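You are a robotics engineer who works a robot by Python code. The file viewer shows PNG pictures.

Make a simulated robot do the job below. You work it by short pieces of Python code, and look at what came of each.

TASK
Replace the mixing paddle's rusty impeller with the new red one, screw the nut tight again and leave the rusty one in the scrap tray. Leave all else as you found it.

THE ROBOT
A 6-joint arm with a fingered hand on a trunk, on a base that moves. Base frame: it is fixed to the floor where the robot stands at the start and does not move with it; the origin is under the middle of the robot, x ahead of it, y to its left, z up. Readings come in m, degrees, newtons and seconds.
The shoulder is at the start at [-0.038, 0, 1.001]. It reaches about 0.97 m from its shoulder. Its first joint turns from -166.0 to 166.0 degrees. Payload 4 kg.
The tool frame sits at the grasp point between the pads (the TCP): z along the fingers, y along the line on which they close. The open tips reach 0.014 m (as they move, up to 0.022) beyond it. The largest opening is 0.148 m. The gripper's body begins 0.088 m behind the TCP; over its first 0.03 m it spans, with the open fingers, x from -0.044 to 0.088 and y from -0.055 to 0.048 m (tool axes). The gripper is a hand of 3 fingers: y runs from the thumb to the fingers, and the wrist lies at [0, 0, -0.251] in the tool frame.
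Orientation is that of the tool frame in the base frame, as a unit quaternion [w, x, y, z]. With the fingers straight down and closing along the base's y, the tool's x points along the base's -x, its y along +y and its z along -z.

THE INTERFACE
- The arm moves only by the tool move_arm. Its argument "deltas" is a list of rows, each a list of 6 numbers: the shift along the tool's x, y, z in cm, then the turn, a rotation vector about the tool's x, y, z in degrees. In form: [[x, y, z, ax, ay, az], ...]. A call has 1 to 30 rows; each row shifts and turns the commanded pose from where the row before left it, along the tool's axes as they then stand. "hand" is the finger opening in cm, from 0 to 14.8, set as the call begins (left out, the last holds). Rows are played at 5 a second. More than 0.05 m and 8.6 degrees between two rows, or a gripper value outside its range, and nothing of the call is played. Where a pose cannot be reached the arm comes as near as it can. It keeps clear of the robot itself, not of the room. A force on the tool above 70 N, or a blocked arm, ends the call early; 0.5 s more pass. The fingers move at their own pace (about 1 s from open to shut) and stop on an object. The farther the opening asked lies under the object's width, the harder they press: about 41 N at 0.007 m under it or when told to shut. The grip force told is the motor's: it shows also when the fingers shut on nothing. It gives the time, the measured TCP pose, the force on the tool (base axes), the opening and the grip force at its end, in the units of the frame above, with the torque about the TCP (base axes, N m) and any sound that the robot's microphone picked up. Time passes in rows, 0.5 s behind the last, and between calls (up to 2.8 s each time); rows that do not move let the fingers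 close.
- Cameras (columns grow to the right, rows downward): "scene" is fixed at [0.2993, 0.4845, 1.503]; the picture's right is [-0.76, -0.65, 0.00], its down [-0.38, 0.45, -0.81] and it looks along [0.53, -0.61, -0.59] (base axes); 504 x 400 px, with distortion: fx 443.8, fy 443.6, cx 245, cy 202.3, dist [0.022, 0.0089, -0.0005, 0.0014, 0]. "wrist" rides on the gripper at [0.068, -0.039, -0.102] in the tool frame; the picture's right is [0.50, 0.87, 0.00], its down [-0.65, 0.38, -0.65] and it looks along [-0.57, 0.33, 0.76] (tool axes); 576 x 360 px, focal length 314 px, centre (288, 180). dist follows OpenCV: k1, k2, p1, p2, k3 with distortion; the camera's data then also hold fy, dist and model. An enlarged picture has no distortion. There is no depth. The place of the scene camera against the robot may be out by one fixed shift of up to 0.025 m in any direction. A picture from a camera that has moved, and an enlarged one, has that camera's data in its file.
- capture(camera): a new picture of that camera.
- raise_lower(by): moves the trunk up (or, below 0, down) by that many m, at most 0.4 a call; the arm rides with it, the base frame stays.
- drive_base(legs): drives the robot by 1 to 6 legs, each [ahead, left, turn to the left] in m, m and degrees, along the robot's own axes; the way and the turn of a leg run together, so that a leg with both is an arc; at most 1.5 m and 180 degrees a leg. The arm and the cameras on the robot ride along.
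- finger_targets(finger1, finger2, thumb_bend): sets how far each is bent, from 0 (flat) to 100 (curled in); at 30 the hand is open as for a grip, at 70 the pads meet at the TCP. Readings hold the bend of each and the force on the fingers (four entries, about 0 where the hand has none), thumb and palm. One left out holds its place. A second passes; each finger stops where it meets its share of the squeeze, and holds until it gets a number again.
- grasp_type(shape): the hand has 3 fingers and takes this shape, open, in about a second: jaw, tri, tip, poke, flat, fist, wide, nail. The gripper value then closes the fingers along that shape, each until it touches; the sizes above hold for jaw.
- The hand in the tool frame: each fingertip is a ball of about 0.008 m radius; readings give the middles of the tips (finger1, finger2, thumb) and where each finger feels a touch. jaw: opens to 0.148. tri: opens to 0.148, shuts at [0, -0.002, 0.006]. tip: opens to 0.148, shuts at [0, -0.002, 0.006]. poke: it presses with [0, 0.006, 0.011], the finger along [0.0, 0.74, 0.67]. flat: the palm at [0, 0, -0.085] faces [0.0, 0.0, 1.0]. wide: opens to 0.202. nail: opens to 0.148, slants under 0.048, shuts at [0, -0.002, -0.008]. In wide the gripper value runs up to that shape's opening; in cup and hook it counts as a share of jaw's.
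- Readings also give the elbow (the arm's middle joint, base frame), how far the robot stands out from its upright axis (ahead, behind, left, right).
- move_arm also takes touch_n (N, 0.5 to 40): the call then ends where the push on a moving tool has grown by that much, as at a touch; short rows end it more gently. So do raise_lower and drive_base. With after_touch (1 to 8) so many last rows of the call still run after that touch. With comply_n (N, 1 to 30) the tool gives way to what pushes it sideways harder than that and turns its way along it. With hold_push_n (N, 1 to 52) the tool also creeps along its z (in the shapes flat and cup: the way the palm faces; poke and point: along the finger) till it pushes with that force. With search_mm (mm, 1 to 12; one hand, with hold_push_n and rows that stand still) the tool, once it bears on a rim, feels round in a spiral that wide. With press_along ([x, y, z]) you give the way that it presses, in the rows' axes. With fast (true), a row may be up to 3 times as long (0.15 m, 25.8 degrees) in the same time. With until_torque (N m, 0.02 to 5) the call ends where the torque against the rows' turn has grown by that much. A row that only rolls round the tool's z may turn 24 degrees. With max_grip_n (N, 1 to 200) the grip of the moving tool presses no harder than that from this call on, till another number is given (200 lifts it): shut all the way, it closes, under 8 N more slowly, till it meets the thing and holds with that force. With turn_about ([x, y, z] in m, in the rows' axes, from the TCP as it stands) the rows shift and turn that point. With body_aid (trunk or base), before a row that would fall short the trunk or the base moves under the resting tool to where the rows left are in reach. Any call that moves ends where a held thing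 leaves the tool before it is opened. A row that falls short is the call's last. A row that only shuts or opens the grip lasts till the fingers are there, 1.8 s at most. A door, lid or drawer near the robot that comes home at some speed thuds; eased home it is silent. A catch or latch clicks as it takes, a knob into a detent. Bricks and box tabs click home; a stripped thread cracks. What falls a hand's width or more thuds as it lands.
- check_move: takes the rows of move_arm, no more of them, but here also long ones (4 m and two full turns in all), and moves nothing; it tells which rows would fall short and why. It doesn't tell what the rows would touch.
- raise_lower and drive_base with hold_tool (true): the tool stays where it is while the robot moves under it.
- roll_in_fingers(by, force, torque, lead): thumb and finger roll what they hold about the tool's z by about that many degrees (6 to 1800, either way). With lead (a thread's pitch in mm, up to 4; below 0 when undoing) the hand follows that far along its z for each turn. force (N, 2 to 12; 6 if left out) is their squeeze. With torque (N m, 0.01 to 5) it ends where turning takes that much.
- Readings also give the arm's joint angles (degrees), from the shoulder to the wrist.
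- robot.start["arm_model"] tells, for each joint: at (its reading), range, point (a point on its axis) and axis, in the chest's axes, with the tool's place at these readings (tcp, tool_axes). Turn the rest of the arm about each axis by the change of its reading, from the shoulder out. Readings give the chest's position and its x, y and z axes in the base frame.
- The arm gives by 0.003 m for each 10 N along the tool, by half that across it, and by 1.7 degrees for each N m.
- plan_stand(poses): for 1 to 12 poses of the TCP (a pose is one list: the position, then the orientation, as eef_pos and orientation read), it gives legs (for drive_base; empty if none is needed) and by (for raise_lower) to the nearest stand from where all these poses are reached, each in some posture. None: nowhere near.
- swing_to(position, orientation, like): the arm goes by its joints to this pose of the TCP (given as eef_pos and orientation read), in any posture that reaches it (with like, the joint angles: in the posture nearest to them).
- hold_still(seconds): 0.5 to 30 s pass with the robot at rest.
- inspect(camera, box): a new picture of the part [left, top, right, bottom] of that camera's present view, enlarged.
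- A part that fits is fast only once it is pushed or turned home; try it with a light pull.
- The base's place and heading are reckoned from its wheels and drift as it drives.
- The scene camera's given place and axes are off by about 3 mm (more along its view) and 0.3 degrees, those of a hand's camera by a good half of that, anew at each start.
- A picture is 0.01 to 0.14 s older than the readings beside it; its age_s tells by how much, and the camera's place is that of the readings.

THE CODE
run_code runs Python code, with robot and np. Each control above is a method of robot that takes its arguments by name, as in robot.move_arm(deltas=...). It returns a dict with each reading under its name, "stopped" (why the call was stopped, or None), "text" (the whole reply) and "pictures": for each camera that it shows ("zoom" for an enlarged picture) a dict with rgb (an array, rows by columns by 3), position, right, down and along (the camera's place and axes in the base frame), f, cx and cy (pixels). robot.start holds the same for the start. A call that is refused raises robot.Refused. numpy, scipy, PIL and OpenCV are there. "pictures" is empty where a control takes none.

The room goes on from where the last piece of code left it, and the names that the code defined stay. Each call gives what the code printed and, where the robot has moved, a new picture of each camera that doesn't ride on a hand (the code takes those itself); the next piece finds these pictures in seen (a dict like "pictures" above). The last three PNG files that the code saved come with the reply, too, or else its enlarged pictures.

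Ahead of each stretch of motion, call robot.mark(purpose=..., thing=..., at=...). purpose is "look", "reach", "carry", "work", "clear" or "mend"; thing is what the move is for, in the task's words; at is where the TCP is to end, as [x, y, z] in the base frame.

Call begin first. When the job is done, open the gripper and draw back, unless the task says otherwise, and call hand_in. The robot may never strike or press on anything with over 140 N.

Request:
begin()

```text
The code runs in /workdir/runs/start0.
time_s: 0.0
eef_pos: [0.443, -0.1409, 1.1773]
orientation: [0.0, 0.0, 1.0, 0.0]
ft_force: [0.8, -0.6, -0.3]
moment: [-0.02, -0.01, 0.0]
width: 0.1479
grasp_force: 0.0
shape: jaw
bend: [30.0, 30.0, 30.0]
finger forces: [0.0, 0.1, 0.0, 0.0, 0.0, 0.1]
fingertips: [[0.0711, 0.0406, 0.0062], [-0.0713, 0.0411, 0.0069], [0.0002, -0.0819, 0.006]]
joint angles: [20.0, 9.4, 0.0, 61.5, 3.9, 98.5, -109.1]
elbow: [0.1259, -0.0332, 1.3372]
trunk travel left (down, up): [-0.15, 0.167]
robot x, y, heading: [-0.0005, 0.0005, -0.1]
stands out: [0.526, 0.316, 0.343, 0.26]
chest position: [-0.0669, 0.0005, 1.006]
chest axes: [[0.9806, 0.0, -0.196], [0.0, 1.0, 0.0], [0.196, 0.0, 0.9806]]
at 0 s; pictures: scene
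```

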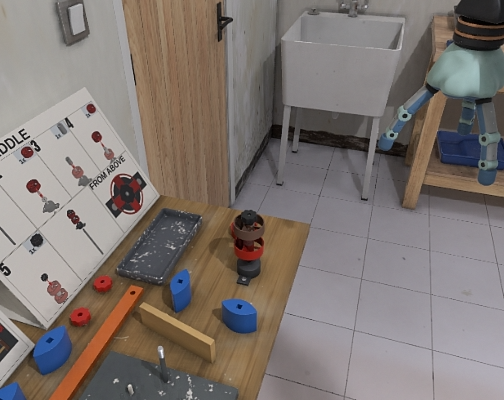

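```python
import pprint
from PIL import Image
print(robot.start.keys())
pprint.pprint(robot.start['arm_model'])
s=robot.capture(camera='scene'); print(s['text'])
w=robot.capture(camera='wrist'); print(w['text'])
def sv(r,name,cam=None,sc=1):
    p=r['pictures']; k=cam or list(p)[0]
    im=Image.fromarray(p[k]['rgb'].astype('uint8'))
    if sc!=1: im=im.resize((int(im.width*sc),int(im.height*sc)),Image.LANCZOS)
    im.save(name); return p[k]
P=sv(s,'scene.png',sc=2); print({k:v for k,v in P.items() if k!='rgb'})
P=sv(w,'wrist.png',sc=2); print({k:v for k,v in P.items() if k!='rgb'})
z=robot.inspect(camera='scene',box=[200,195,300,295]); P=sv(z,'z1.png');print({k:v for k,v in P.items() if k!='rgb'},P['rgb'].shape)
```

```text
dict_keys(['stopped', 'text', 'time_s', 'eef_pos', 'orientation', 'ft_force', 'moment', 'width', 'grasp_force', 'shape', 'bend', 'finger forces', 'fingertips', 'joint angles', 'elbow', 'trunk travel left (down, up)', 'robot x, y, heading', 'stands out', 'chest position', 'chest axes', 'pictures', 'arm_model'])
{'at': [20.0, 9.36, 0.0, 61.47, 3.89, 98.47, -109.06],
 'axis': [[0.0, 0.0, -1.0],
          [0.342, 0.9397, 0.0],
          [0.0, 0.0, 0.0],
          [0.342, 0.9397, 0.0],
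          [0.8876, -0.323, 0.3283],
          [0.3202, 0.9452, 0.0641],
          [0.1966, -0.0001, -0.9805]],
 'point': [[0.03, 0.0, -0.1675],
           [0.03, 0.0, 0.0],
           [0.0472, -0.0063, 0.1108],
           [0.1225, -0.0337, 0.3632],
           [0.2089, -0.0651, 0.4354],
           [0.4175, -0.141, 0.5126],
           [0.4313, -0.141, 0.444]],
 'range': [[-164.0, 164.0],
           [-84.0, 118.0],
           [0.0, 0.0],
           [2.0, 147.0],
           [-164.0, 164.0],
           [-115.0, 115.0],
           [-172.0, 172.0]],
 'slides': [False, False, False, False, False, False, False],
 'tcp': [0.4668, -0.1411, 0.2668],
 'tool_axes': [[-0.9805, 0.0, -0.1966],
               [0.0, 1.0, -0.0001],
               [0.1966, -0.0001, -0.9805]]}
taken
taken
{'position': array([0.2993, 0.4845, 1.503 ]), 'right': array([-0.7588, -0.6513,  0.    ]), 'down': array([-0.3834,  0.4466, -0.8084]), 'along': array([ 0.5266, -0.6134, -0.5886]), 'f': 443.8, 'cx': 245.0, 'cy': 202.3, 'fy': 443.6, 'dist': array([ 0.022 ,  0.0089, -0.0005,  0.0014,  0.    ]), 'model': 'radial', 'age_s': 0.067}
{'position': array([ 0.3742, -0.18  ,  1.2775]), 'right': array([-0.4997,  0.8662,  0.0012]), 'down': array([0.6562, 0.3777, 0.6533]), 'along': array([ 0.5655,  0.3272, -0.7572]), 'f': 313.6, 'cx': 288.0, 'cy': 180.0, 'age_s': 0.024}
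{'position': array([0.2993, 0.4845, 1.503 ]), 'right': array([-0.7588, -0.6513,  0.    ]), 'down': array([-0.3834,  0.4466, -0.8084]), 'along': array([ 0.5266, -0.6134, -0.5886]), 'f': 1754.4, 'cx': 232.3, 'cy': 28.9, 'age_s': 0.067} (396, 504, 3)
at 0 s; pictures: scene.png, wrist.png, z1.png
```

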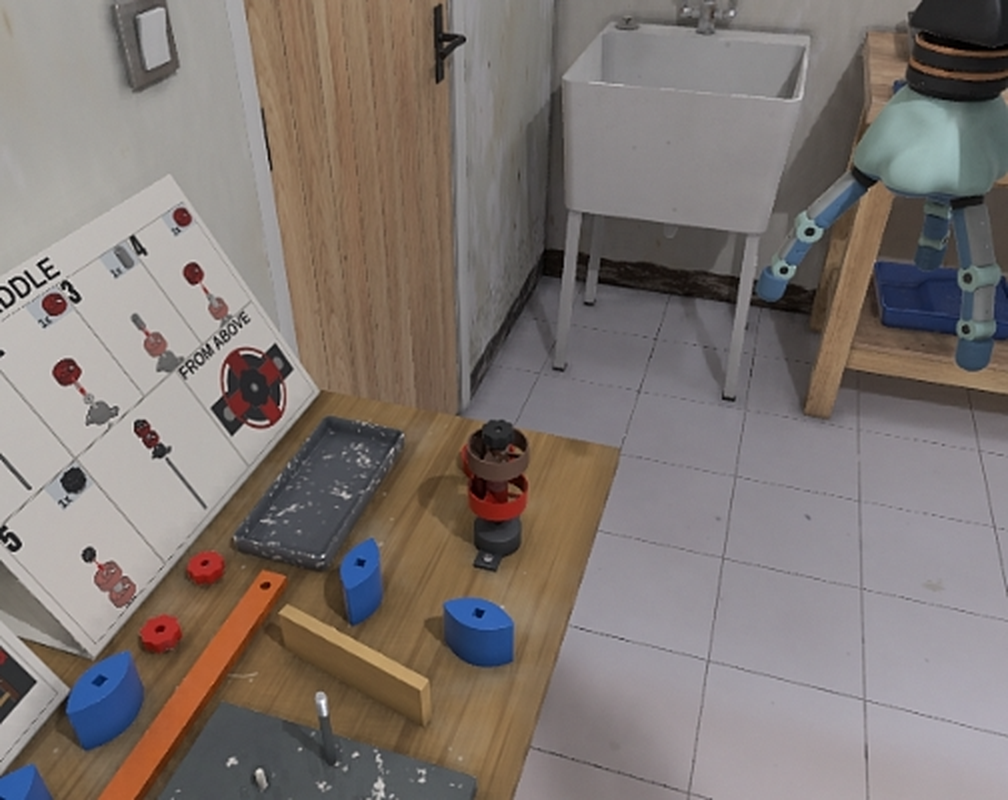

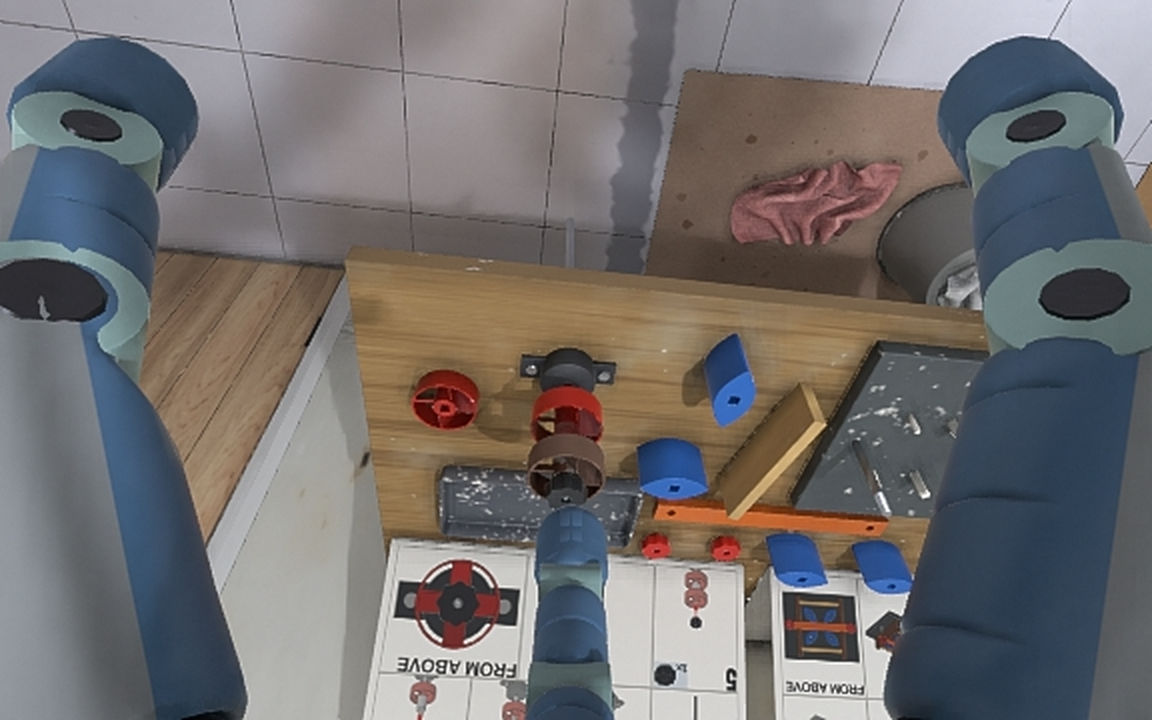

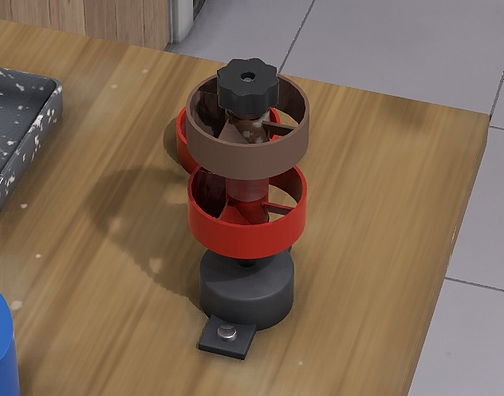

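```python
z=robot.inspect(camera='scene',box=[0,85,170,335]); sv(z,'z1.png',sc=2)
z=robot.inspect(camera='wrist',box=[195,160,325,270]); P=sv(z,'z2.png',sc=2);print({k:v for k,v in P.items() if k!='rgb'},P['rgb'].shape)
z=robot.inspect(camera='wrist',box=[180,260,380,360]); sv(z,'z3.png',sc=2)
```

```text
{'position': array([ 0.3742, -0.18  ,  1.2775]), 'right': array([-0.4997,  0.8662,  0.0012]), 'down': array([0.6562, 0.3777, 0.6533]), 'along': array([ 0.5655,  0.3272, -0.7572]), 'f': 1026.4, 'cx': 379.6, 'cy': 65.5, 'age_s': 0.024} (360, 576, 3)
at 0 s; pictures: z1.png, z2.png, z3.png
```

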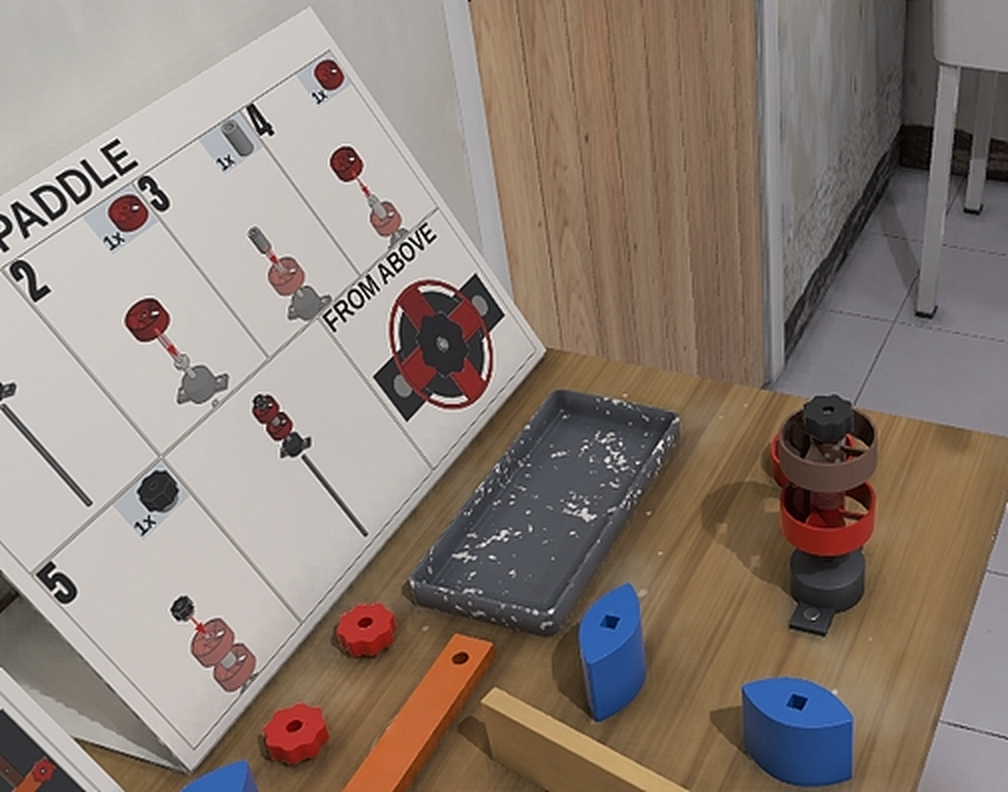

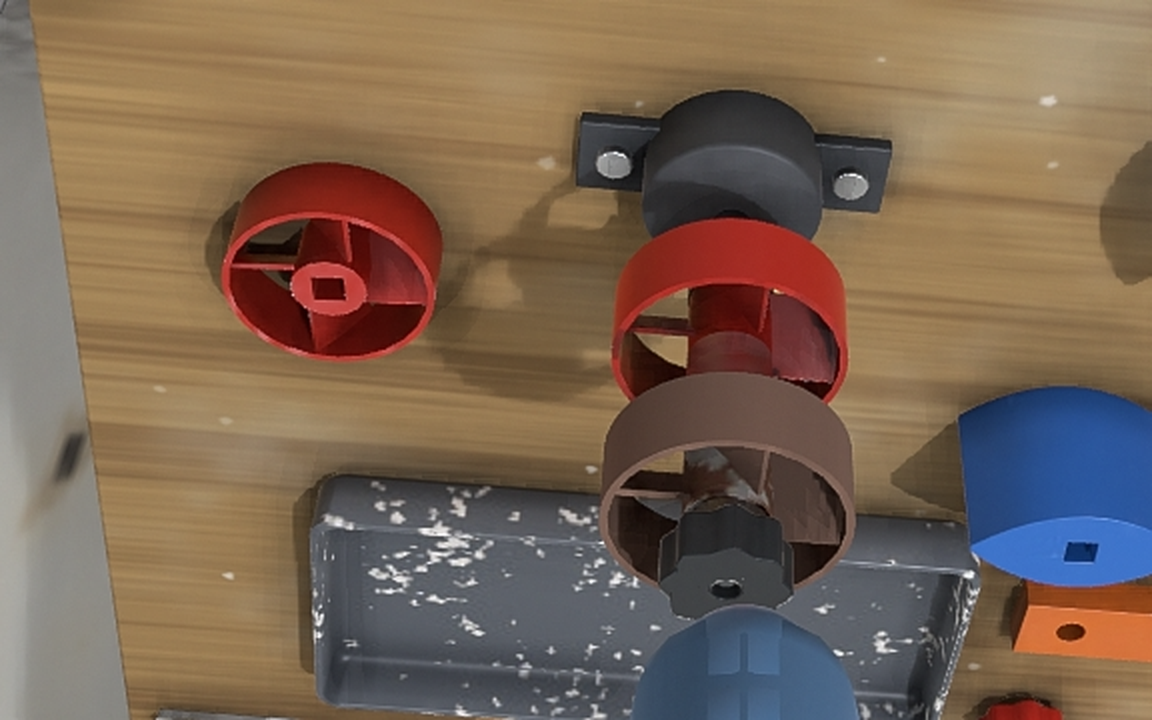

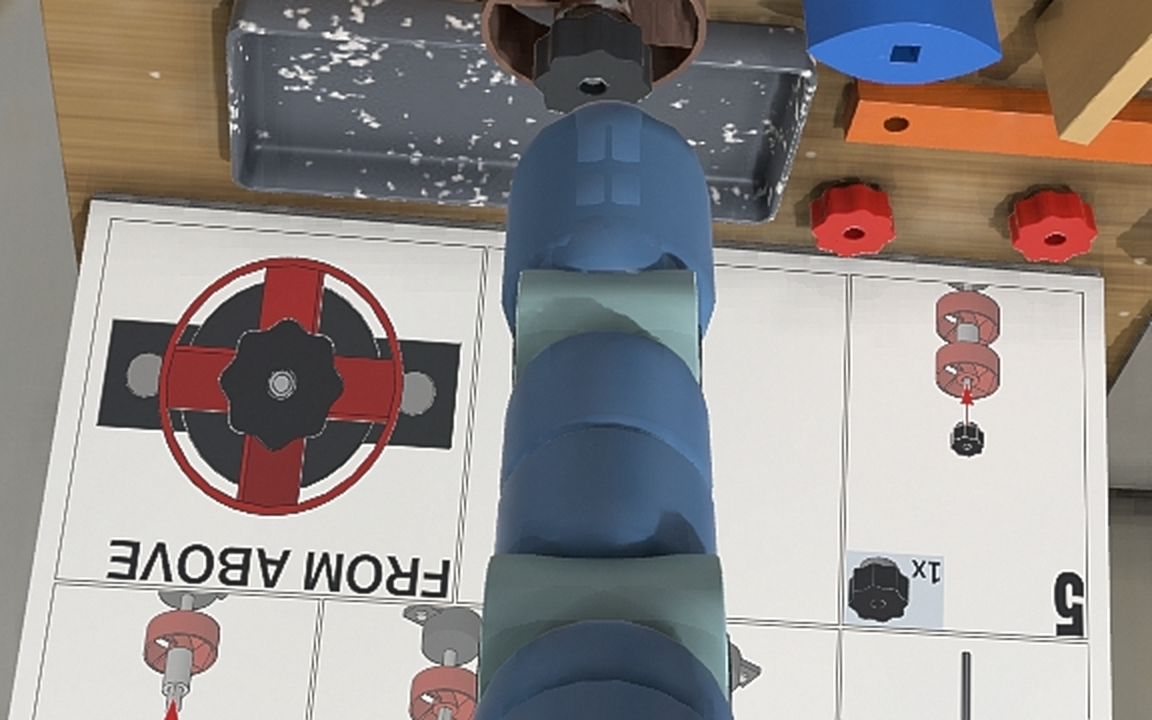

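```python
z=robot.inspect(camera='scene',box=[210,200,290,264]); ZS=sv(z,'z1.png',sc=2);print({k:v for k,v in ZS.items() if k!='rgb'},ZS['rgb'].shape)
z=robot.inspect(camera='wrist',box=[236,200,332,260]); ZW=sv(z,'z2.png',sc=2);print({k:v for k,v in ZW.items() if k!='rgb'},ZW['rgb'].shape)
z=robot.inspect(camera='wrist',box=[176,170,272,230]); ZN=sv(z,'z3.png',sc=2);print({k:v for k,v in ZN.items() if k!='rgb'},ZN['rgb'].shape)
```

```text
{'position': array([0.2993, 0.4845, 1.503 ]), 'right': array([-0.7588, -0.6513,  0.    ]), 'down': array([-0.3834,  0.4466, -0.8084]), 'along': array([ 0.5266, -0.6134, -0.5886]), 'f': 2741.1, 'cx': 221.2, 'cy': 14.0, 'age_s': 0.067} (396, 504, 3)
{'position': array([ 0.3742, -0.18  ,  1.2775]), 'right': array([-0.4997,  0.8662,  0.0012]), 'down': array([0.6562, 0.3777, 0.6533]), 'along': array([ 0.5655,  0.3272, -0.7572]), 'f': 1881.8, 'cx': 312.0, 'cy': -120.0, 'age_s': 0.024} (360, 576, 3)
{'position': array([ 0.3742, -0.18  ,  1.2775]), 'right': array([-0.4997,  0.8662,  0.0012]), 'down': array([0.6562, 0.3777, 0.6533]), 'along': array([ 0.5655,  0.3272, -0.7572]), 'f': 1881.8, 'cx': 672.0, 'cy': 60.0, 'age_s': 0.024} (360, 576, 3)
at 0 s; pictures: z1.png, z2.png, z3.png
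```

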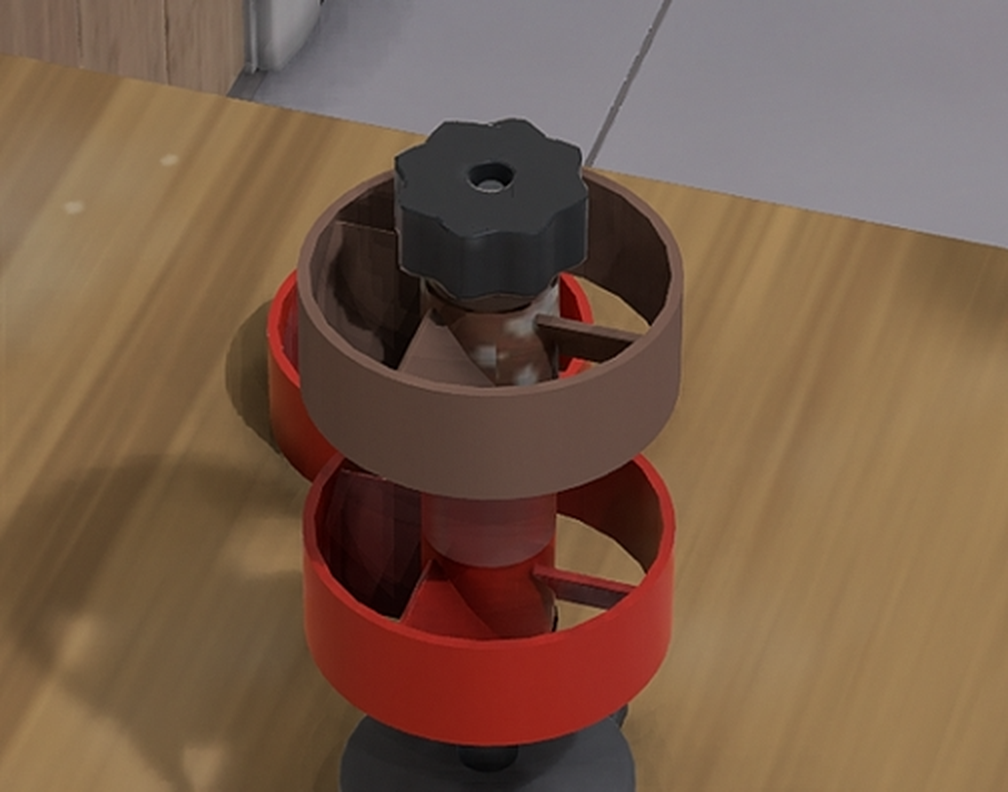

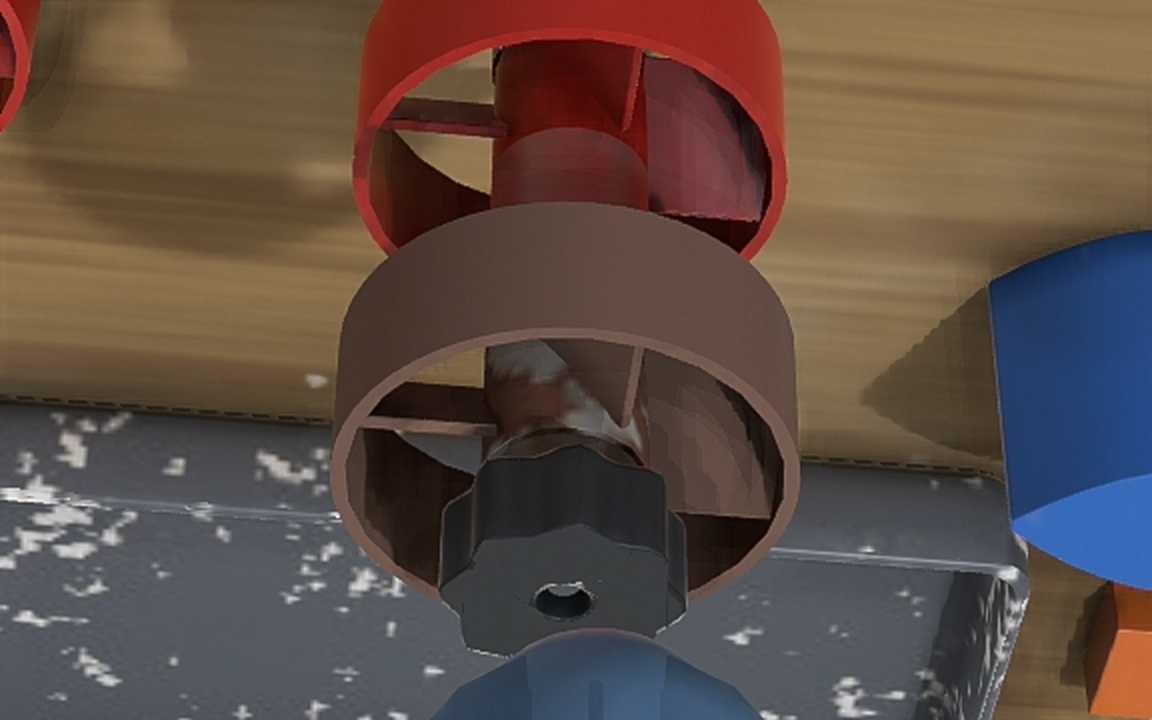

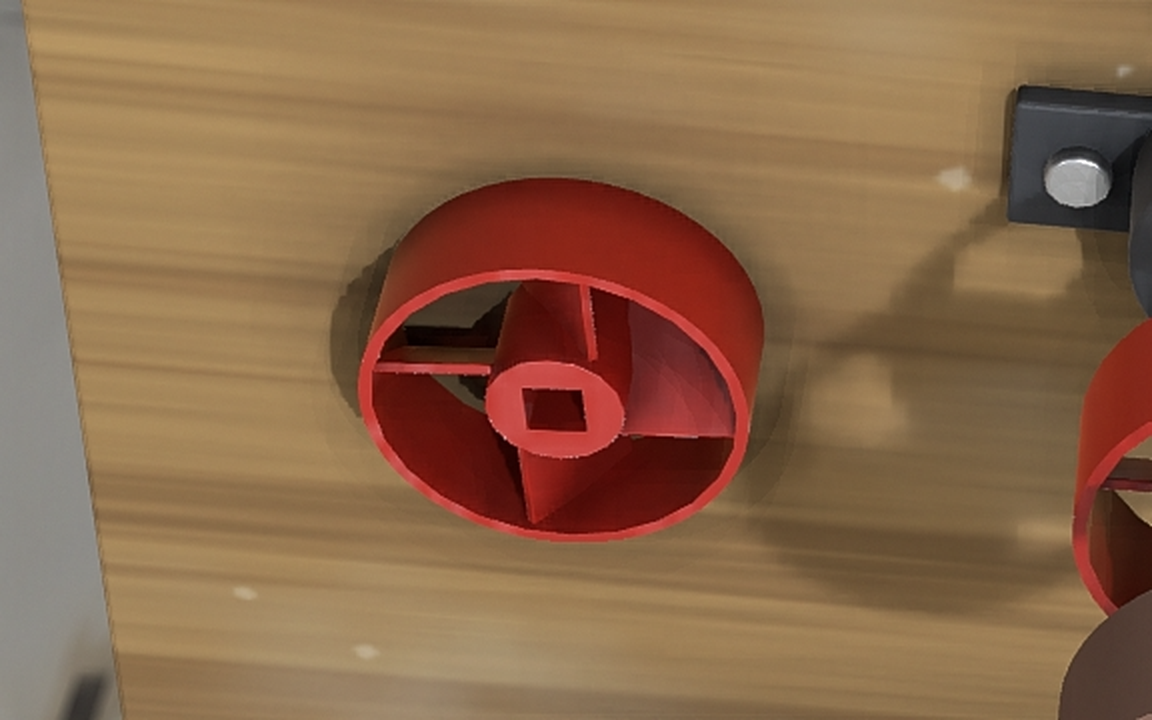

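```python
import cv2
from scipy.spatial.transform import Rotation as Rot
def ray(P,u,v,sc=1):
    # u,v in a picture upscaled by sc (continuous coords)
    u=u/sc; v=v/sc
    x=(u-P['cx'])/P['f']; y=(v-P['cy'])/P.get('fy',P['f'])
    if 'dist' in P and P['dist'] is not None:
        K=np.array([[P['f'],0,P['cx']],[0,P['fy'],P['cy']],[0,0,1]])
        x,y=cv2.undistortPoints(np.array([[[u,v]]],float),K,np.array(P['dist'],float))[0,0]
    d=np.array(P['along'])+x*np.array(P['right'])+y*np.array(P['down'])
    return np.array(P['position'],float),d/np.linalg.norm(d)
def proj(P,X,sc=1,shift=np.zeros(3)):
    d=np.asarray(X,float)-np.array(P['position'])-shift
    z=d@P['along']; x=d@P['right']/z; y=d@P['down']/z
    if 'dist' in P:
        k1,k2,p1,p2,k3=P['dist']; r2=x*x+y*y; q=1+k1*r2+k2*r2*r2+k3*r2**3
        x,y=x*q+2*p1*x*y+p2*(r2+2*x*x), y*q+p1*(r2+2*y*y)+2*p2*x*y
    return np.stack([(P['cx']+P['f']*x)*sc,(P['cy']+P.get('fy',P['f'])*y)*sc],-1)
def tri(rays):
    A=np.zeros((3,3));b=np.zeros(3)
    for o,d in rays:
        M=np.eye(3)-np.outer(d,d);A+=M;b+=M@o
    X=np.linalg.solve(A,b)
    return X,[np.linalg.norm(np.cross(X-o,d)) for o,d in rays]
def onz(r,z):
    o,d=r; return o+d*(z-o[2])/d[2]
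np.set_printoptions(precision=4,suppress=True)
print('nut',tri([ray(ZS,491,176,2),ray(ZW,564,601,2)]))
z=robot.inspect(camera='scene',box=[360,60,504,200]); ZH=sv(z,'z1.png',sc=2)
z=robot.inspect(camera='scene',box=[160,240,270,340]); ZS2=sv(z,'z2.png',sc=2)
z=robot.inspect(camera='wrist',box=[260,160,420,290]); ZW2=sv(z,'z3.png',sc=2)
st=robot.start
def R_of(q): return Rot.from_quat([q[1],q[2],q[3],q[0]]).as_matrix()
Rm=R_of(st['orientation'])
for t in st['fingertips']:
    X=np.array(st['eef_pos'])+Rm@np.array(t); print(X,proj(ZH,X,2))
```

```text
nut (array([ 0.7034, -0.002 ,  1.0076]), [np.float64(0.007348387689360251), np.float64(0.007348387689360154)])
[ 0.3719 -0.1003  1.1711] [932.0231 715.3924]
[ 0.5143 -0.0998  1.1704] [367.1991 522.2559]
[ 0.4428 -0.2228  1.1713] [804.0162 436.1749]
at 0 s; pictures: z1.png, z2.png, z3.png
```

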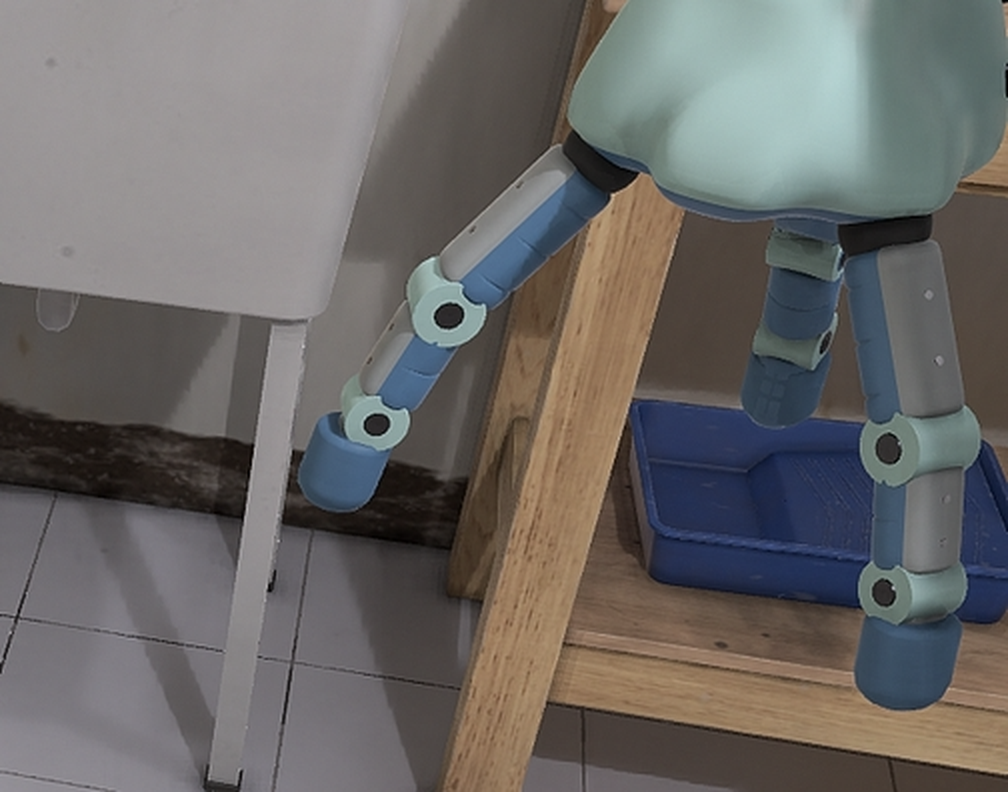

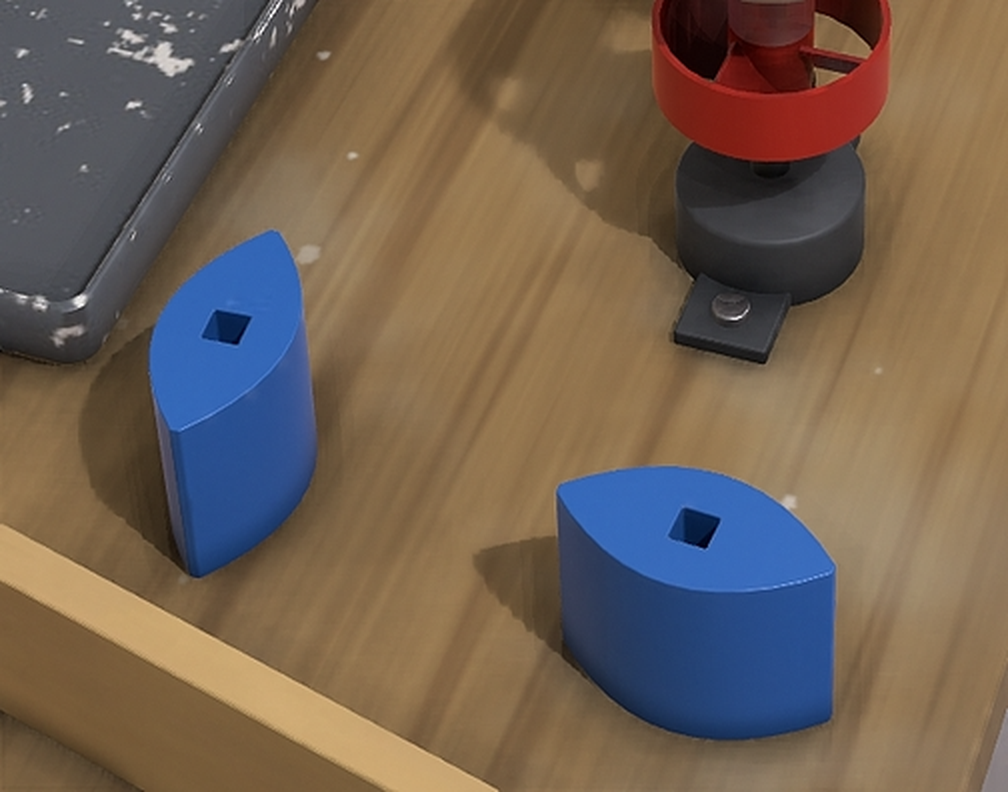

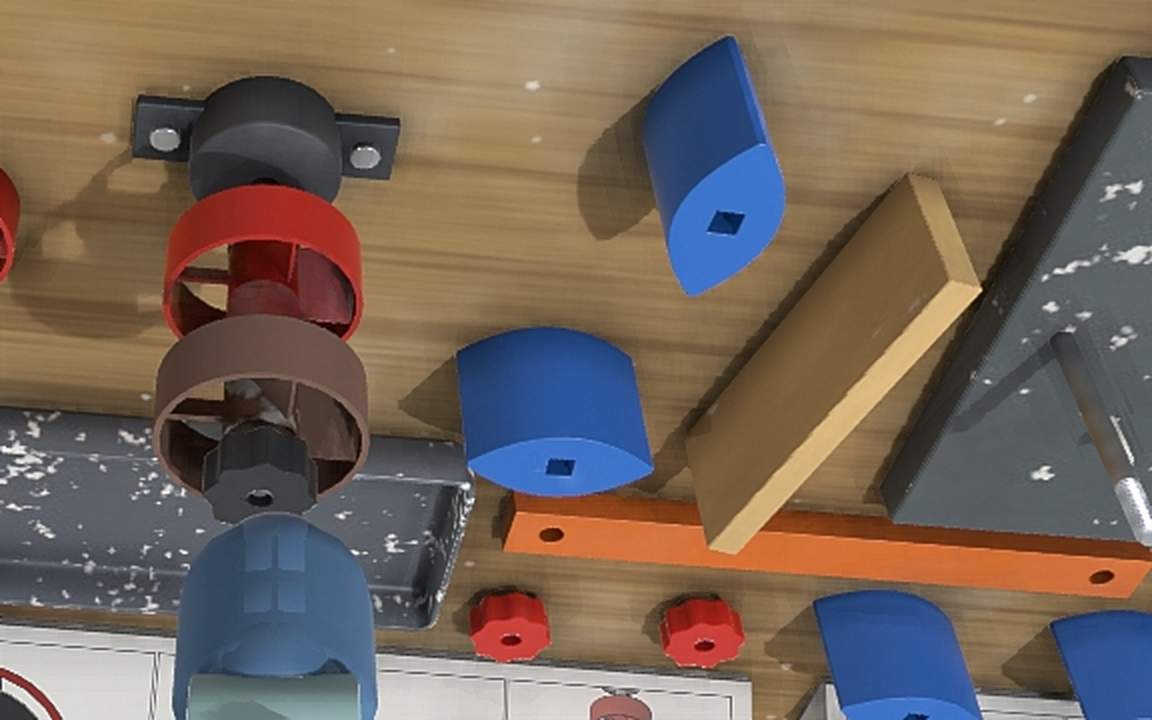

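```python
from scipy.optimize import least_squares
corr={'nut':((ZS,491,176),(ZW,564,601)),
'bolt':((ZS2,731,305),(ZW2,365,157)),
'blueA':((ZS2,694,527),(ZW2,726,223)),
'blueB':((ZS2,226,327),(ZW2,560,467)),
'blueA_t1':((ZS2,835,569),(ZW2,765,144)),
'blueA_t2':((ZS2,558,489),(ZW2,693,294)),
'blueB_t1':((ZS2,274,231),(ZW2,468,466)),
'blueB_t2':((ZS2,177,430),(ZW2,653,468)),
'spot1':((ZS2,878,371),(ZW2,391,50)),
'spot2':((ZS2,789,501),(ZW2,532,85)),
}
tips=[(np.array([0.3719,-0.1003,1.1711]),(907,672)),(np.array([0.5143,-0.0998,1.1704]),(337,477)),(np.array([0.4428,-0.2228,1.1713]),(777,396))]
def res(s,show=False):
    out=[]
    for k,(a,b) in corr.items():
        o,d=ray(*a,2); X,e=tri([(o+s,d),ray(*b,2)])
        o2,d2=ray(*b,2); n=np.cross(d,d2); n/=np.linalg.norm(n)
        out.append((o+s-o2)@n)
        if show: print(k,X,round(out[-1],4))
    for X,uv in tips:
        o,d=ray(ZH,*uv,2); e=np.cross(X-o-s,d); out+=list(e*0.5)
        if show: print(e)
    return np.array(out)
r=least_squares(res,np.zeros(3)); SH=r.x; print(SH); res(SH,True)
```

```text
[-0.0108 -0.0039 -0.0121]
nut [ 0.6945 -0.0029  1.0051] -0.0008
bolt [0.6819 0.0259 0.8721] 0.0007
blueA [0.6196 0.1102 0.9137] 0.0002
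blueB [0.7371 0.1353 0.9139] 0.0
blueA_t1 [0.5898 0.0996 0.9139] 0.0004
blueA_t2 [0.6486 0.1211 0.9135] 0.0003
blueB_t1 [0.751  0.1076 0.9145] -0.0006
blueB_t2 [0.7224 0.163  0.9137] 0.0005
spot1 [0.6461 0.0136 0.8643] 0.0003
spot2 [0.636  0.0587 0.8647] 0.0006
[ 0.0012  0.0016 -0.0026]
[ 0.0002  0.0008 -0.0013]
[ 0.0011  0.0009 -0.0014]
at 0 s; pictures: none, as the robot has not moved
```

```python
def shifted(P):
    Q=dict(P); Q['position']=np.array(P['position'])+SH; return Q
ZSs=shifted(ZS); ZS2s=shifted(ZS2)
def fitcirc(obs,x0,fixz=None):
    def f(p):
        z=p[2] if fixz is None else fixz
        return np.array([np.linalg.norm(onz(ray(P,u,v,2),z)[:2]-p[:2])-p[3] for P,u,v in obs]+[1e-6*(p[2]-x0[2])])
    r=least_squares(f,x0); return r.x, np.abs(r.fun).max()
# rusty top outer rim
o=[(ZW,*p) for p in [(331,478),(800,490),(565,327),(400,379),(725,378),(380,570),(750,577)]]+[(ZSs,*p) for p in [(297,278),(684,280),(490,397),(360,364),(620,366),(340,197),(640,196)]]
print('rusty top',fitcirc(o,[.69,0,.98,.03]))
o=[(ZW,*p) for p in [(570,201),(400,248),(735,248)]]+[(ZSs,*p) for p in [(490,499),(360,467),(620,466)]]
print('rusty bottom',fitcirc(o,[.69,0,.96,.03]))
o=[(ZW,*p) for p in [(352,180),(788,185),(570,28),(420,73),(720,72)]]+[(ZSs,*p) for p in [(303,523),(676,525),(490,648),(370,618),(610,617)]]
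print('red top',fitcirc(o,[.69,0,.94,.03]))
# nut lobes
for p in [(396,156),(444,121),(526,119),(579,149),(588,196),(534,234),(455,233),(400,203)]:
    X=onz(ray(ZSs,*p,2),1.005); print(X, np.hypot(X[0]-.6945,X[1]+.003), np.degrees(np.arctan2(X[1]+.003,X[0]-.6945)))
for p in [(441,585),(472,541),(583,524),(666,556),(687,607),(466,645)]:
    X=onz(ray(ZW,*p,2),1.005); print(X, np.hypot(X[0]-.6945,X[1]+.003), np.degrees(np.arctan2(X[1]+.003,X[0]-.6945)))
for z in [1.0,.995,.99,.985,.98]:
    print(z,proj(ZSs,onz(ray(ZSs,455,233,2),1.005)*[1,1,0]+[0,0,z],2),proj(ZW,onz(ray(ZW,583,524,2),1.005)*[1,1,0]+[0,0,z],2))
for zz in [.884,.888,.892,.896]:
  print(zz,fitcirc([(ZN,*p) for p in [(358,390),(752,418),(540,268),(575,543),(420,302),(690,325),(420,490),(700,510)]],[.69,-.1,zz,.03],zz))
print(fitcirc([(ZN,*p) for p in [(560,178),(440,208),(700,228),(763,315)]],[.69,-.1,.8645,.03],.8645))
```

```text
rusty top (array([ 0.6944, -0.0024,  0.9879,  0.0286]), np.float64(0.0016641193989374893))
rusty bottom (array([ 0.6946, -0.0026,  0.9679,  0.0288]), np.float64(0.00013710729720574702))
red top (array([ 0.6943, -0.0029,  0.9387,  0.0285]), np.float64(0.00036722312971998114))
[0.7077 0.0028 1.005 ] 0.014379214593256846 23.59148986091158
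[ 0.7079 -0.0082  1.005 ] 0.014373529266501935 -21.380878297366074
[ 0.699  -0.0165  1.005 ] 0.014218609077116447 -71.36866352051433
[ 0.6885 -0.0159  1.005 ] 0.014262364759460263 -114.92432051918642
[ 0.6804 -0.0081  1.005 ] 0.01502590336922733 -160.006859686594
[0.6806 0.0038 1.005 ] 0.015441757389085034 154.06735933668136
[0.6893 0.0109 1.005 ] 0.014866053693873095 110.28252009009229
[0.6999 0.0108 1.005 ] 0.014820640269907157 68.58214138797652
[ 0.6998 -0.0167  1.005 ] 0.014721896700784946 -69.0246253657836
[ 0.6906 -0.0176  1.005 ] 0.015068732192265098 -104.96623050711548
[ 0.6814 -0.0079  1.005 ] 0.013983451465496843 -159.42390338342105
[0.6818 0.0035 1.005 ] 0.014263417391487532 153.06945471424137
[0.689  0.0106 1.005 ] 0.014649819988820348 112.1542972971245
[ 0.7086 -0.0086  1.005 ] 0.01519033089889406 -21.680063079594536
1.0 [454.5446 260.2382] [583.0881 489.3346]
0.995 [454.4994 287.3863] [583.3861 455.4224]
0.99 [454.4545 314.3333] [583.6791 422.0837]
0.985 [454.41   341.0811] [583.9672 389.3041]
0.98 [454.3658 367.6322] [584.2505 357.0696]
0.884 (array([ 0.7755, -0.0825,  0.884 ,  0.0285]), np.float64(0.000654717038634442))
0.888 (array([ 0.7714, -0.0835,  0.888 ,  0.0282]), np.float64(0.0006480617286669724))
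0.892 (array([ 0.7673, -0.0845,  0.892 ,  0.0279]), np.float64(0.0006414064153007458))
0.896 (array([ 0.7633, -0.0854,  0.896 ,  0.0276]), np.float64(0.00063475109994433))
(array([-194.4968,  -13.3786,    0.8645,  195.7047]), np.float64(0.00675265115359025))
at 0 s; pictures: none, as the robot has not moved
```

```python
S0=shifted(s['pictures']['scene']); W0=w['pictures']['wrist']
ZT=0.8645
print('bench corner',tri([ray(S0,620,448,2),ray(W0,346,262,2)]))
for p in [(620,448),(515,798),(322,392)]: print('edge S',onz(ray(S0,*p,2),ZT))
for p in [(346,262),(980,327),(388,540)]: print('edge W',onz(ray(W0,*p,2),ZT))
print('tray',tri([ray(S0,405,430,2),ray(W0,440,483,2)]),tri([ray(S0,326,560,2),ray(W0,643,497,2)]),tri([ray(S0,328,418,2),ray(W0,441,535,2)]),tri([ray(S0,234,540,2),ray(W0,627,546,2)]))
print('board',onz(ray(S0,319,390,2),ZT),onz(ray(S0,95,655,2),ZT))
print('board top', ray(S0,170,175,2))
c=[onz(ray(ZN,*p,2),0.8885) for p in [(522,388),(584,390),(586,432),(526,429)]]
print(np.array(c),np.mean(c,0))
for i in range(4):
    d=c[(i+1)%4]-c[i]; print(np.linalg.norm(d),np.degrees(np.arctan2(d[1],d[0])))
b=[onz(ray(ZW2,*p,2),0.872) for p in [(165,139),(365,157)]]; d=b[1]-b[0]; print(b,np.mean(b,0),np.degrees(np.arctan2(d[1],d[0])))
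for P,e,zz in [(ZW,[(368,420),(496,424)],.986),(ZW,[(680,513),(770,517)],.986),(ZN,[(376,366),(490,367)],.8845),(ZN,[(625,433),(732,436)],.8845),(ZSs,[(540,316),(650,332)],.986)]:
    a,b=[onz(ray(P,*p,2),zz) for p in e]; d=b-a; print('blade',np.degrees(np.arctan2(d[1],d[0])))
q=[0,0,1,0]
print(robot.plan_stand(poses=[[.6945,-.003,1.0]+q,[.6945,-.003,1.08]+q,[.773,-.083,.875]+q,[.85,.02,.88]+q])['text'])
```

```text
bench corner (array([ 0.684 , -0.2037,  0.8652]), [np.float64(0.00012484171495875064), np.float64(0.00012484171495886416)])
edge S [ 0.6843 -0.2043  0.8645]
edge S [0.5112 0.193  0.8645]
edge S [ 1.0218 -0.0582  0.8645]
edge W [ 0.6846 -0.2038  0.8645]
edge W [0.4834 0.2719 0.8645]
edge W [ 1.0288 -0.0525  0.8645]
tray (array([ 0.8673, -0.0486,  0.89  ]), [np.float64(0.0006749746254506264), np.float64(0.0006749746254507181)]) (array([0.7861, 0.1371, 0.8884]), [np.float64(0.0021949505270197327), np.float64(0.002194950527019798)]) (array([ 0.9554, -0.0124,  0.8852]), [np.float64(0.0015540717572574225), np.float64(0.0015540717572570231)]) (array([0.8751, 0.1753, 0.8842]), [np.float64(0.0008875167763395573), np.float64(0.000887516776339729)])
board [ 1.0279 -0.0586  0.8645] [0.8684 0.3275 0.8645]
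board top (array([0.2885, 0.4806, 1.4909]), array([ 0.8213, -0.4522, -0.3478]))
[[ 0.7689 -0.0898  0.8885]
 [ 0.7648 -0.0818  0.8885]
 [ 0.7727 -0.0782  0.8885]
 [ 0.7766 -0.0861  0.8885]] [ 0.7707 -0.084   0.8885]
0.00896652495600471 117.29472593965698
0.008731463039256187 24.378746043549732
0.008748985171327921 -64.19777497851841
0.008495225708913177 -154.21401415299275
[array([ 0.7063, -0.0323,  0.872 ]), array([0.6816, 0.0259, 0.872 ])] [ 0.694  -0.0032  0.872 ] 113.00618819013421
blade 117.10550402573483
blade 115.83675870545835
blade 119.2072571715301
blade 117.61338888722563
blade -152.38043987789723
legs: [[0.3, 0.0, 0.0]]
by: 0.1
at 0 s; pictures: scene
```

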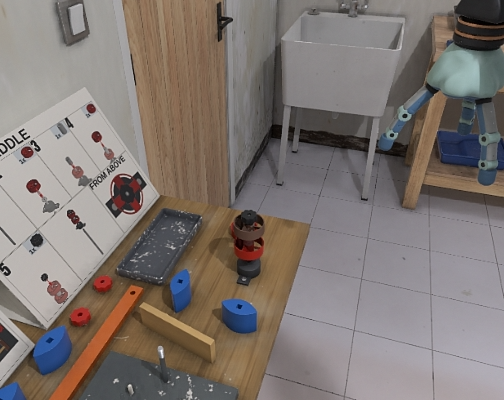

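```python
A=np.radians(23); U=np.array([np.cos(A),np.sin(A),0]); V=np.array([-np.sin(A),np.cos(A),0]); O=np.array([.6945,-.003,0])
uv=lambda X:np.array([(X-O)@U,(X-O)@V,X[2]])
xyz=lambda u,v,z:O+u*U+v*V+np.array([0,0,z])
for n,p,zz in [('mat',(686,70),0),('mat2',(648,272),0),('mat3',(940,92),0),('rag',(735,200),0),('rag2',(900,165),0),('bucket bottom',(880,240),0),('bucket bottom2',(960,185),0),('bucket rim',(928,290),.28)]:
    X=onz(ray(W0,*p,2),zz); print(n,X,uv(X))
for p in [(820,415),(730,400),(560,370),(465,415)]:
    X=onz(ray(S0,*p,2),0); print(X,uv(X))
def Rpsi(psi): return Rot.from_euler('z',psi,degrees=True).as_matrix()@np.diag([-1.,1,-1])
def q_of(R):
    q=Rot.from_matrix(R).as_quat(); return [q[3],q[0],q[1],q[2]]
cur=robot.start
def row_to(p0,R0,p1,R1):
    return list(R0.T@(np.array(p1)-p0)*100)+list(np.degrees(Rot.from_matrix(R0.T@R1).as_rotvec()))
for ub in [-.47,-.44,-.41]:
  for (u,v,z) in [(0,0,1.07),(.188,-.01,.88),(.188,-.01,.98),(.039,-.104,.875)]:
    p=np.array([u-ub,v+.03,z])
    r=robot.check_move(deltas=[row_to(np.array(cur['eef_pos']),R_of(cur['orientation']),p,Rpsi(0))]); print(ub,(u,v,z),r['text'][:250].replace('\n',' | '))
print(robot.plan_stand(poses=[list(xyz(*p))+q_of(Rpsi(23)) for p in [(0,0,1.07),(.188,-.01,.88),(.188,-.01,.98),(.039,-.104,.875)]])['text'])
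```

```text
mat [0.5846 0.1873 0.    ] [-0.0268  0.2181  0.    ]
mat2 [1.0005 0.3824 0.    ] [0.4322 0.2352 0.    ]
mat3 [0.3682 0.6446 0.    ] [-0.0473  0.7237  0.    ]
rag [0.7496 0.4431 0.    ] [0.2251 0.3891 0.    ]
rag2 [0.5118 0.6949 0.    ] [0.1045 0.7138 0.    ]
bucket bottom [0.6607 0.7978 0.    ] [0.2818 0.7503 0.    ]
bucket bottom2 [0.4783 0.8436 0.    ] [0.1317 0.8637 0.    ]
bucket rim [0.6289 0.7474 0.28  ] [0.2329 0.7164 0.28  ]
[ 0.89   -1.6361  0.    ] [-0.4581 -1.5797  0.    ]
[ 1.1149 -1.5379  0.    ] [-0.2128 -1.5772  0.    ]
[ 1.5777 -1.3449  0.    ] [ 0.2887 -1.5803  0.    ]
[ 1.6433 -0.9897  0.    ] [ 0.4878 -1.279   0.    ]
-0.47 (0, 0, 1.07) every row is in reach | fingertips at the last pose, as now bent (base frame): [[0.399, 0.071, 1.063], [0.541, 0.071, 1.063], [0.47, -0.052, 1.063]]
-0.47 (0.188, -0.01, 0.88) every row is in reach | fingertips at the last pose, as now bent (base frame): [[0.587, 0.061, 0.874], [0.729, 0.061, 0.874], [0.658, -0.062, 0.874]]
-0.47 (0.188, -0.01, 0.98) would fall short: row 1 (row 1: the arm is stretched; short by 0.016 m and 0.0 degrees; the last pose is in reach with the trunk moved by 0.05 m; with body_aid the robot looks for a place from which the rows are in reach) | fingertips at the last pose,
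-0.47 (0.039, -0.104, 0.875) every row is in reach | fingertips at the last pose, as now bent (base frame): [[0.438, -0.033, 0.868], [0.58, -0.033, 0.869], [0.509, -0.156, 0.869]]
-0.44 (0, 0, 1.07) every row is in reach | fingertips at the last pose, as now bent (base frame): [[0.369, 0.071, 1.063], [0.511, 0.071, 1.063], [0.44, -0.052, 1.063]]
-0.44 (0.188, -0.01, 0.88) every row is in reach | fingertips at the last pose, as now bent (base frame): [[0.557, 0.061, 0.874], [0.699, 0.061, 0.874], [0.628, -0.062, 0.874]]
-0.44 (0.188, -0.01, 0.98) every row is in reach | fingertips at the last pose, as now bent (base frame): [[0.557, 0.061, 0.974], [0.699, 0.061, 0.974], [0.628, -0.062, 0.974]]
-0.44 (0.039, -0.104, 0.875) every row is in reach | fingertips at the last pose, as now bent (base frame): [[0.408, -0.033, 0.868], [0.55, -0.033, 0.869], [0.479, -0.156, 0.868]]
-0.41 (0, 0, 1.07) every row is in reach | fingertips at the last pose, as now bent (base frame): [[0.339, 0.071, 1.063], [0.481, 0.071, 1.063], [0.41, -0.052, 1.063]]
-0.41 (0.188, -0.01, 0.88) every row is in reach | fingertips at the last pose, as now bent (base frame): [[0.527, 0.061, 0.873], [0.669, 0.061, 0.874], [0.598, -0.062, 0.874]]
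-0.41 (0.188, -0.01, 0.98) every row is in reach | fingertips at the last pose, as now bent (base frame): [[0.527, 0.061, 0.973], [0.669, 0.061, 0.974], [0.598, -0.062, 0.974]]
-0.41 (0.039, -0.104, 0.875) every row is in reach | fingertips at the last pose, as now bent (base frame): [[0.378, -0.033, 0.868], [0.52, -0.033, 0.868], [0.449, -0.156, 0.868]]
legs: [[0.375, 0.075, 0.0]]
by: 0.0
at 0 s; pictures: scene
```

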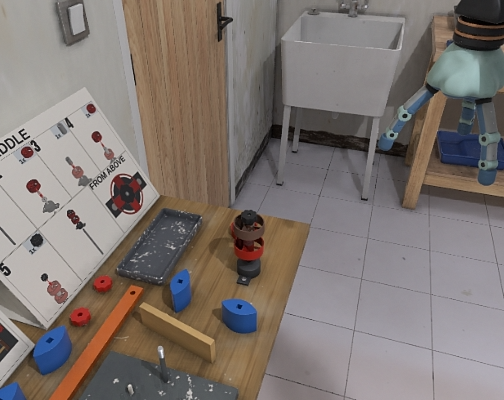

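```python
x0,y0,h0=robot.start['robot x, y, heading']
tgt=xyz(-.44,0,0)[:2]; th=np.radians(23-h0)
d=Rot.from_euler('z',-h0,degrees=True).as_matrix()[:2,:2]@(tgt-[x0,y0])
Vm=np.array([[np.sin(th),-(1-np.cos(th))],[1-np.cos(th),np.sin(th)]])/th
al=np.linalg.solve(Vm,d); print(tgt,al)
robot.mark(purpose='reach',thing='nut',at=[float(x) for x in xyz(.003,-.141,1.177)])
cur=robot.drive_base(legs=[[float(al[0]),float(al[1]),float(np.degrees(th))]]); print(cur['text'])
w1=robot.capture(camera='wrist'); W1=sv(w1,'wrist.png',sc=2)
```

```text
[ 0.2895 -0.1749] [ 0.2511 -0.2311]
time_s: 2.7
eef_pos: [0.7548, -0.1216, 1.1772]
orientation: [0.0, -0.208, 0.978, 0.0]
ft_force: [-0.9, 0.2, -0.7]
moment: [0.02, -0.03, 0.0]
width: 0.1479
grasp_force: 0.1
shape: jaw
bend: [30.0, 30.0, 30.0]
finger forces: [0.1, 0.1, 0.0, 0.0, 0.1, 0.0]
fingertips: [[0.0711, 0.0406, 0.0062], [-0.0713, 0.0411, 0.0069], [0.0002, -0.0819, 0.006]]
joint angles: [20.0, 9.4, 0.0, 61.5, 3.9, 98.5, -109.1]
elbow: [0.4225, -0.1533, 1.3381]
trunk travel left (down, up): [-0.15, 0.167]
robot x, y, heading: [0.2921, -0.1711, 24.0]
stands out: [0.525, 0.316, 0.343, 0.26]
chest position: [0.2319, -0.2012, 1.007]
chest axes: [[0.8968, 0.3968, -0.1957], [-0.4047, 0.9144, -0.0003], [0.1788, 0.0794, 0.9807]]
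at 3 s; pictures: scene, wrist.png
```

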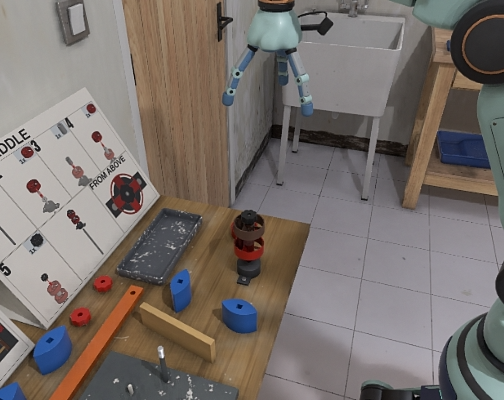

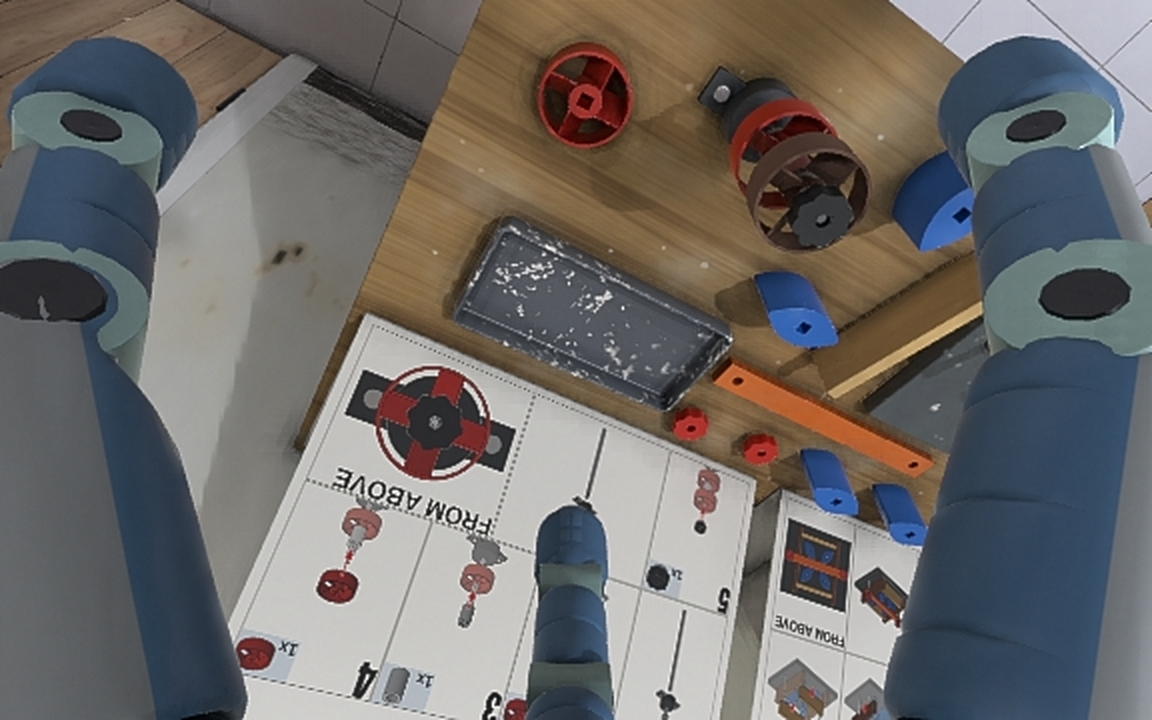

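```python
z=robot.inspect(camera='wrist',box=[350,65,446,125]); Z1a=sv(z,'z1.png',sc=2)
z=robot.inspect(camera='wrist',box=[262,18,368,78]); Z1b=sv(z,'z2.png',sc=2)
z=robot.inspect(camera='wrist',box=[210,100,386,210]); Z1c=sv(z,'z3.png',sc=2)
print(proj(Z1a,[.6945,-.003,1.005],2), proj(Z1b,[.7707,-.084,.8885],2), proj(Z1b,[0.7063,-0.0323,0.872],2))
```

```text
[767.8806 437.3561] [375.6931 269.1791] [1100.1592  258.9193]
at 3 s; pictures: z1.png, z2.png, z3.png
```

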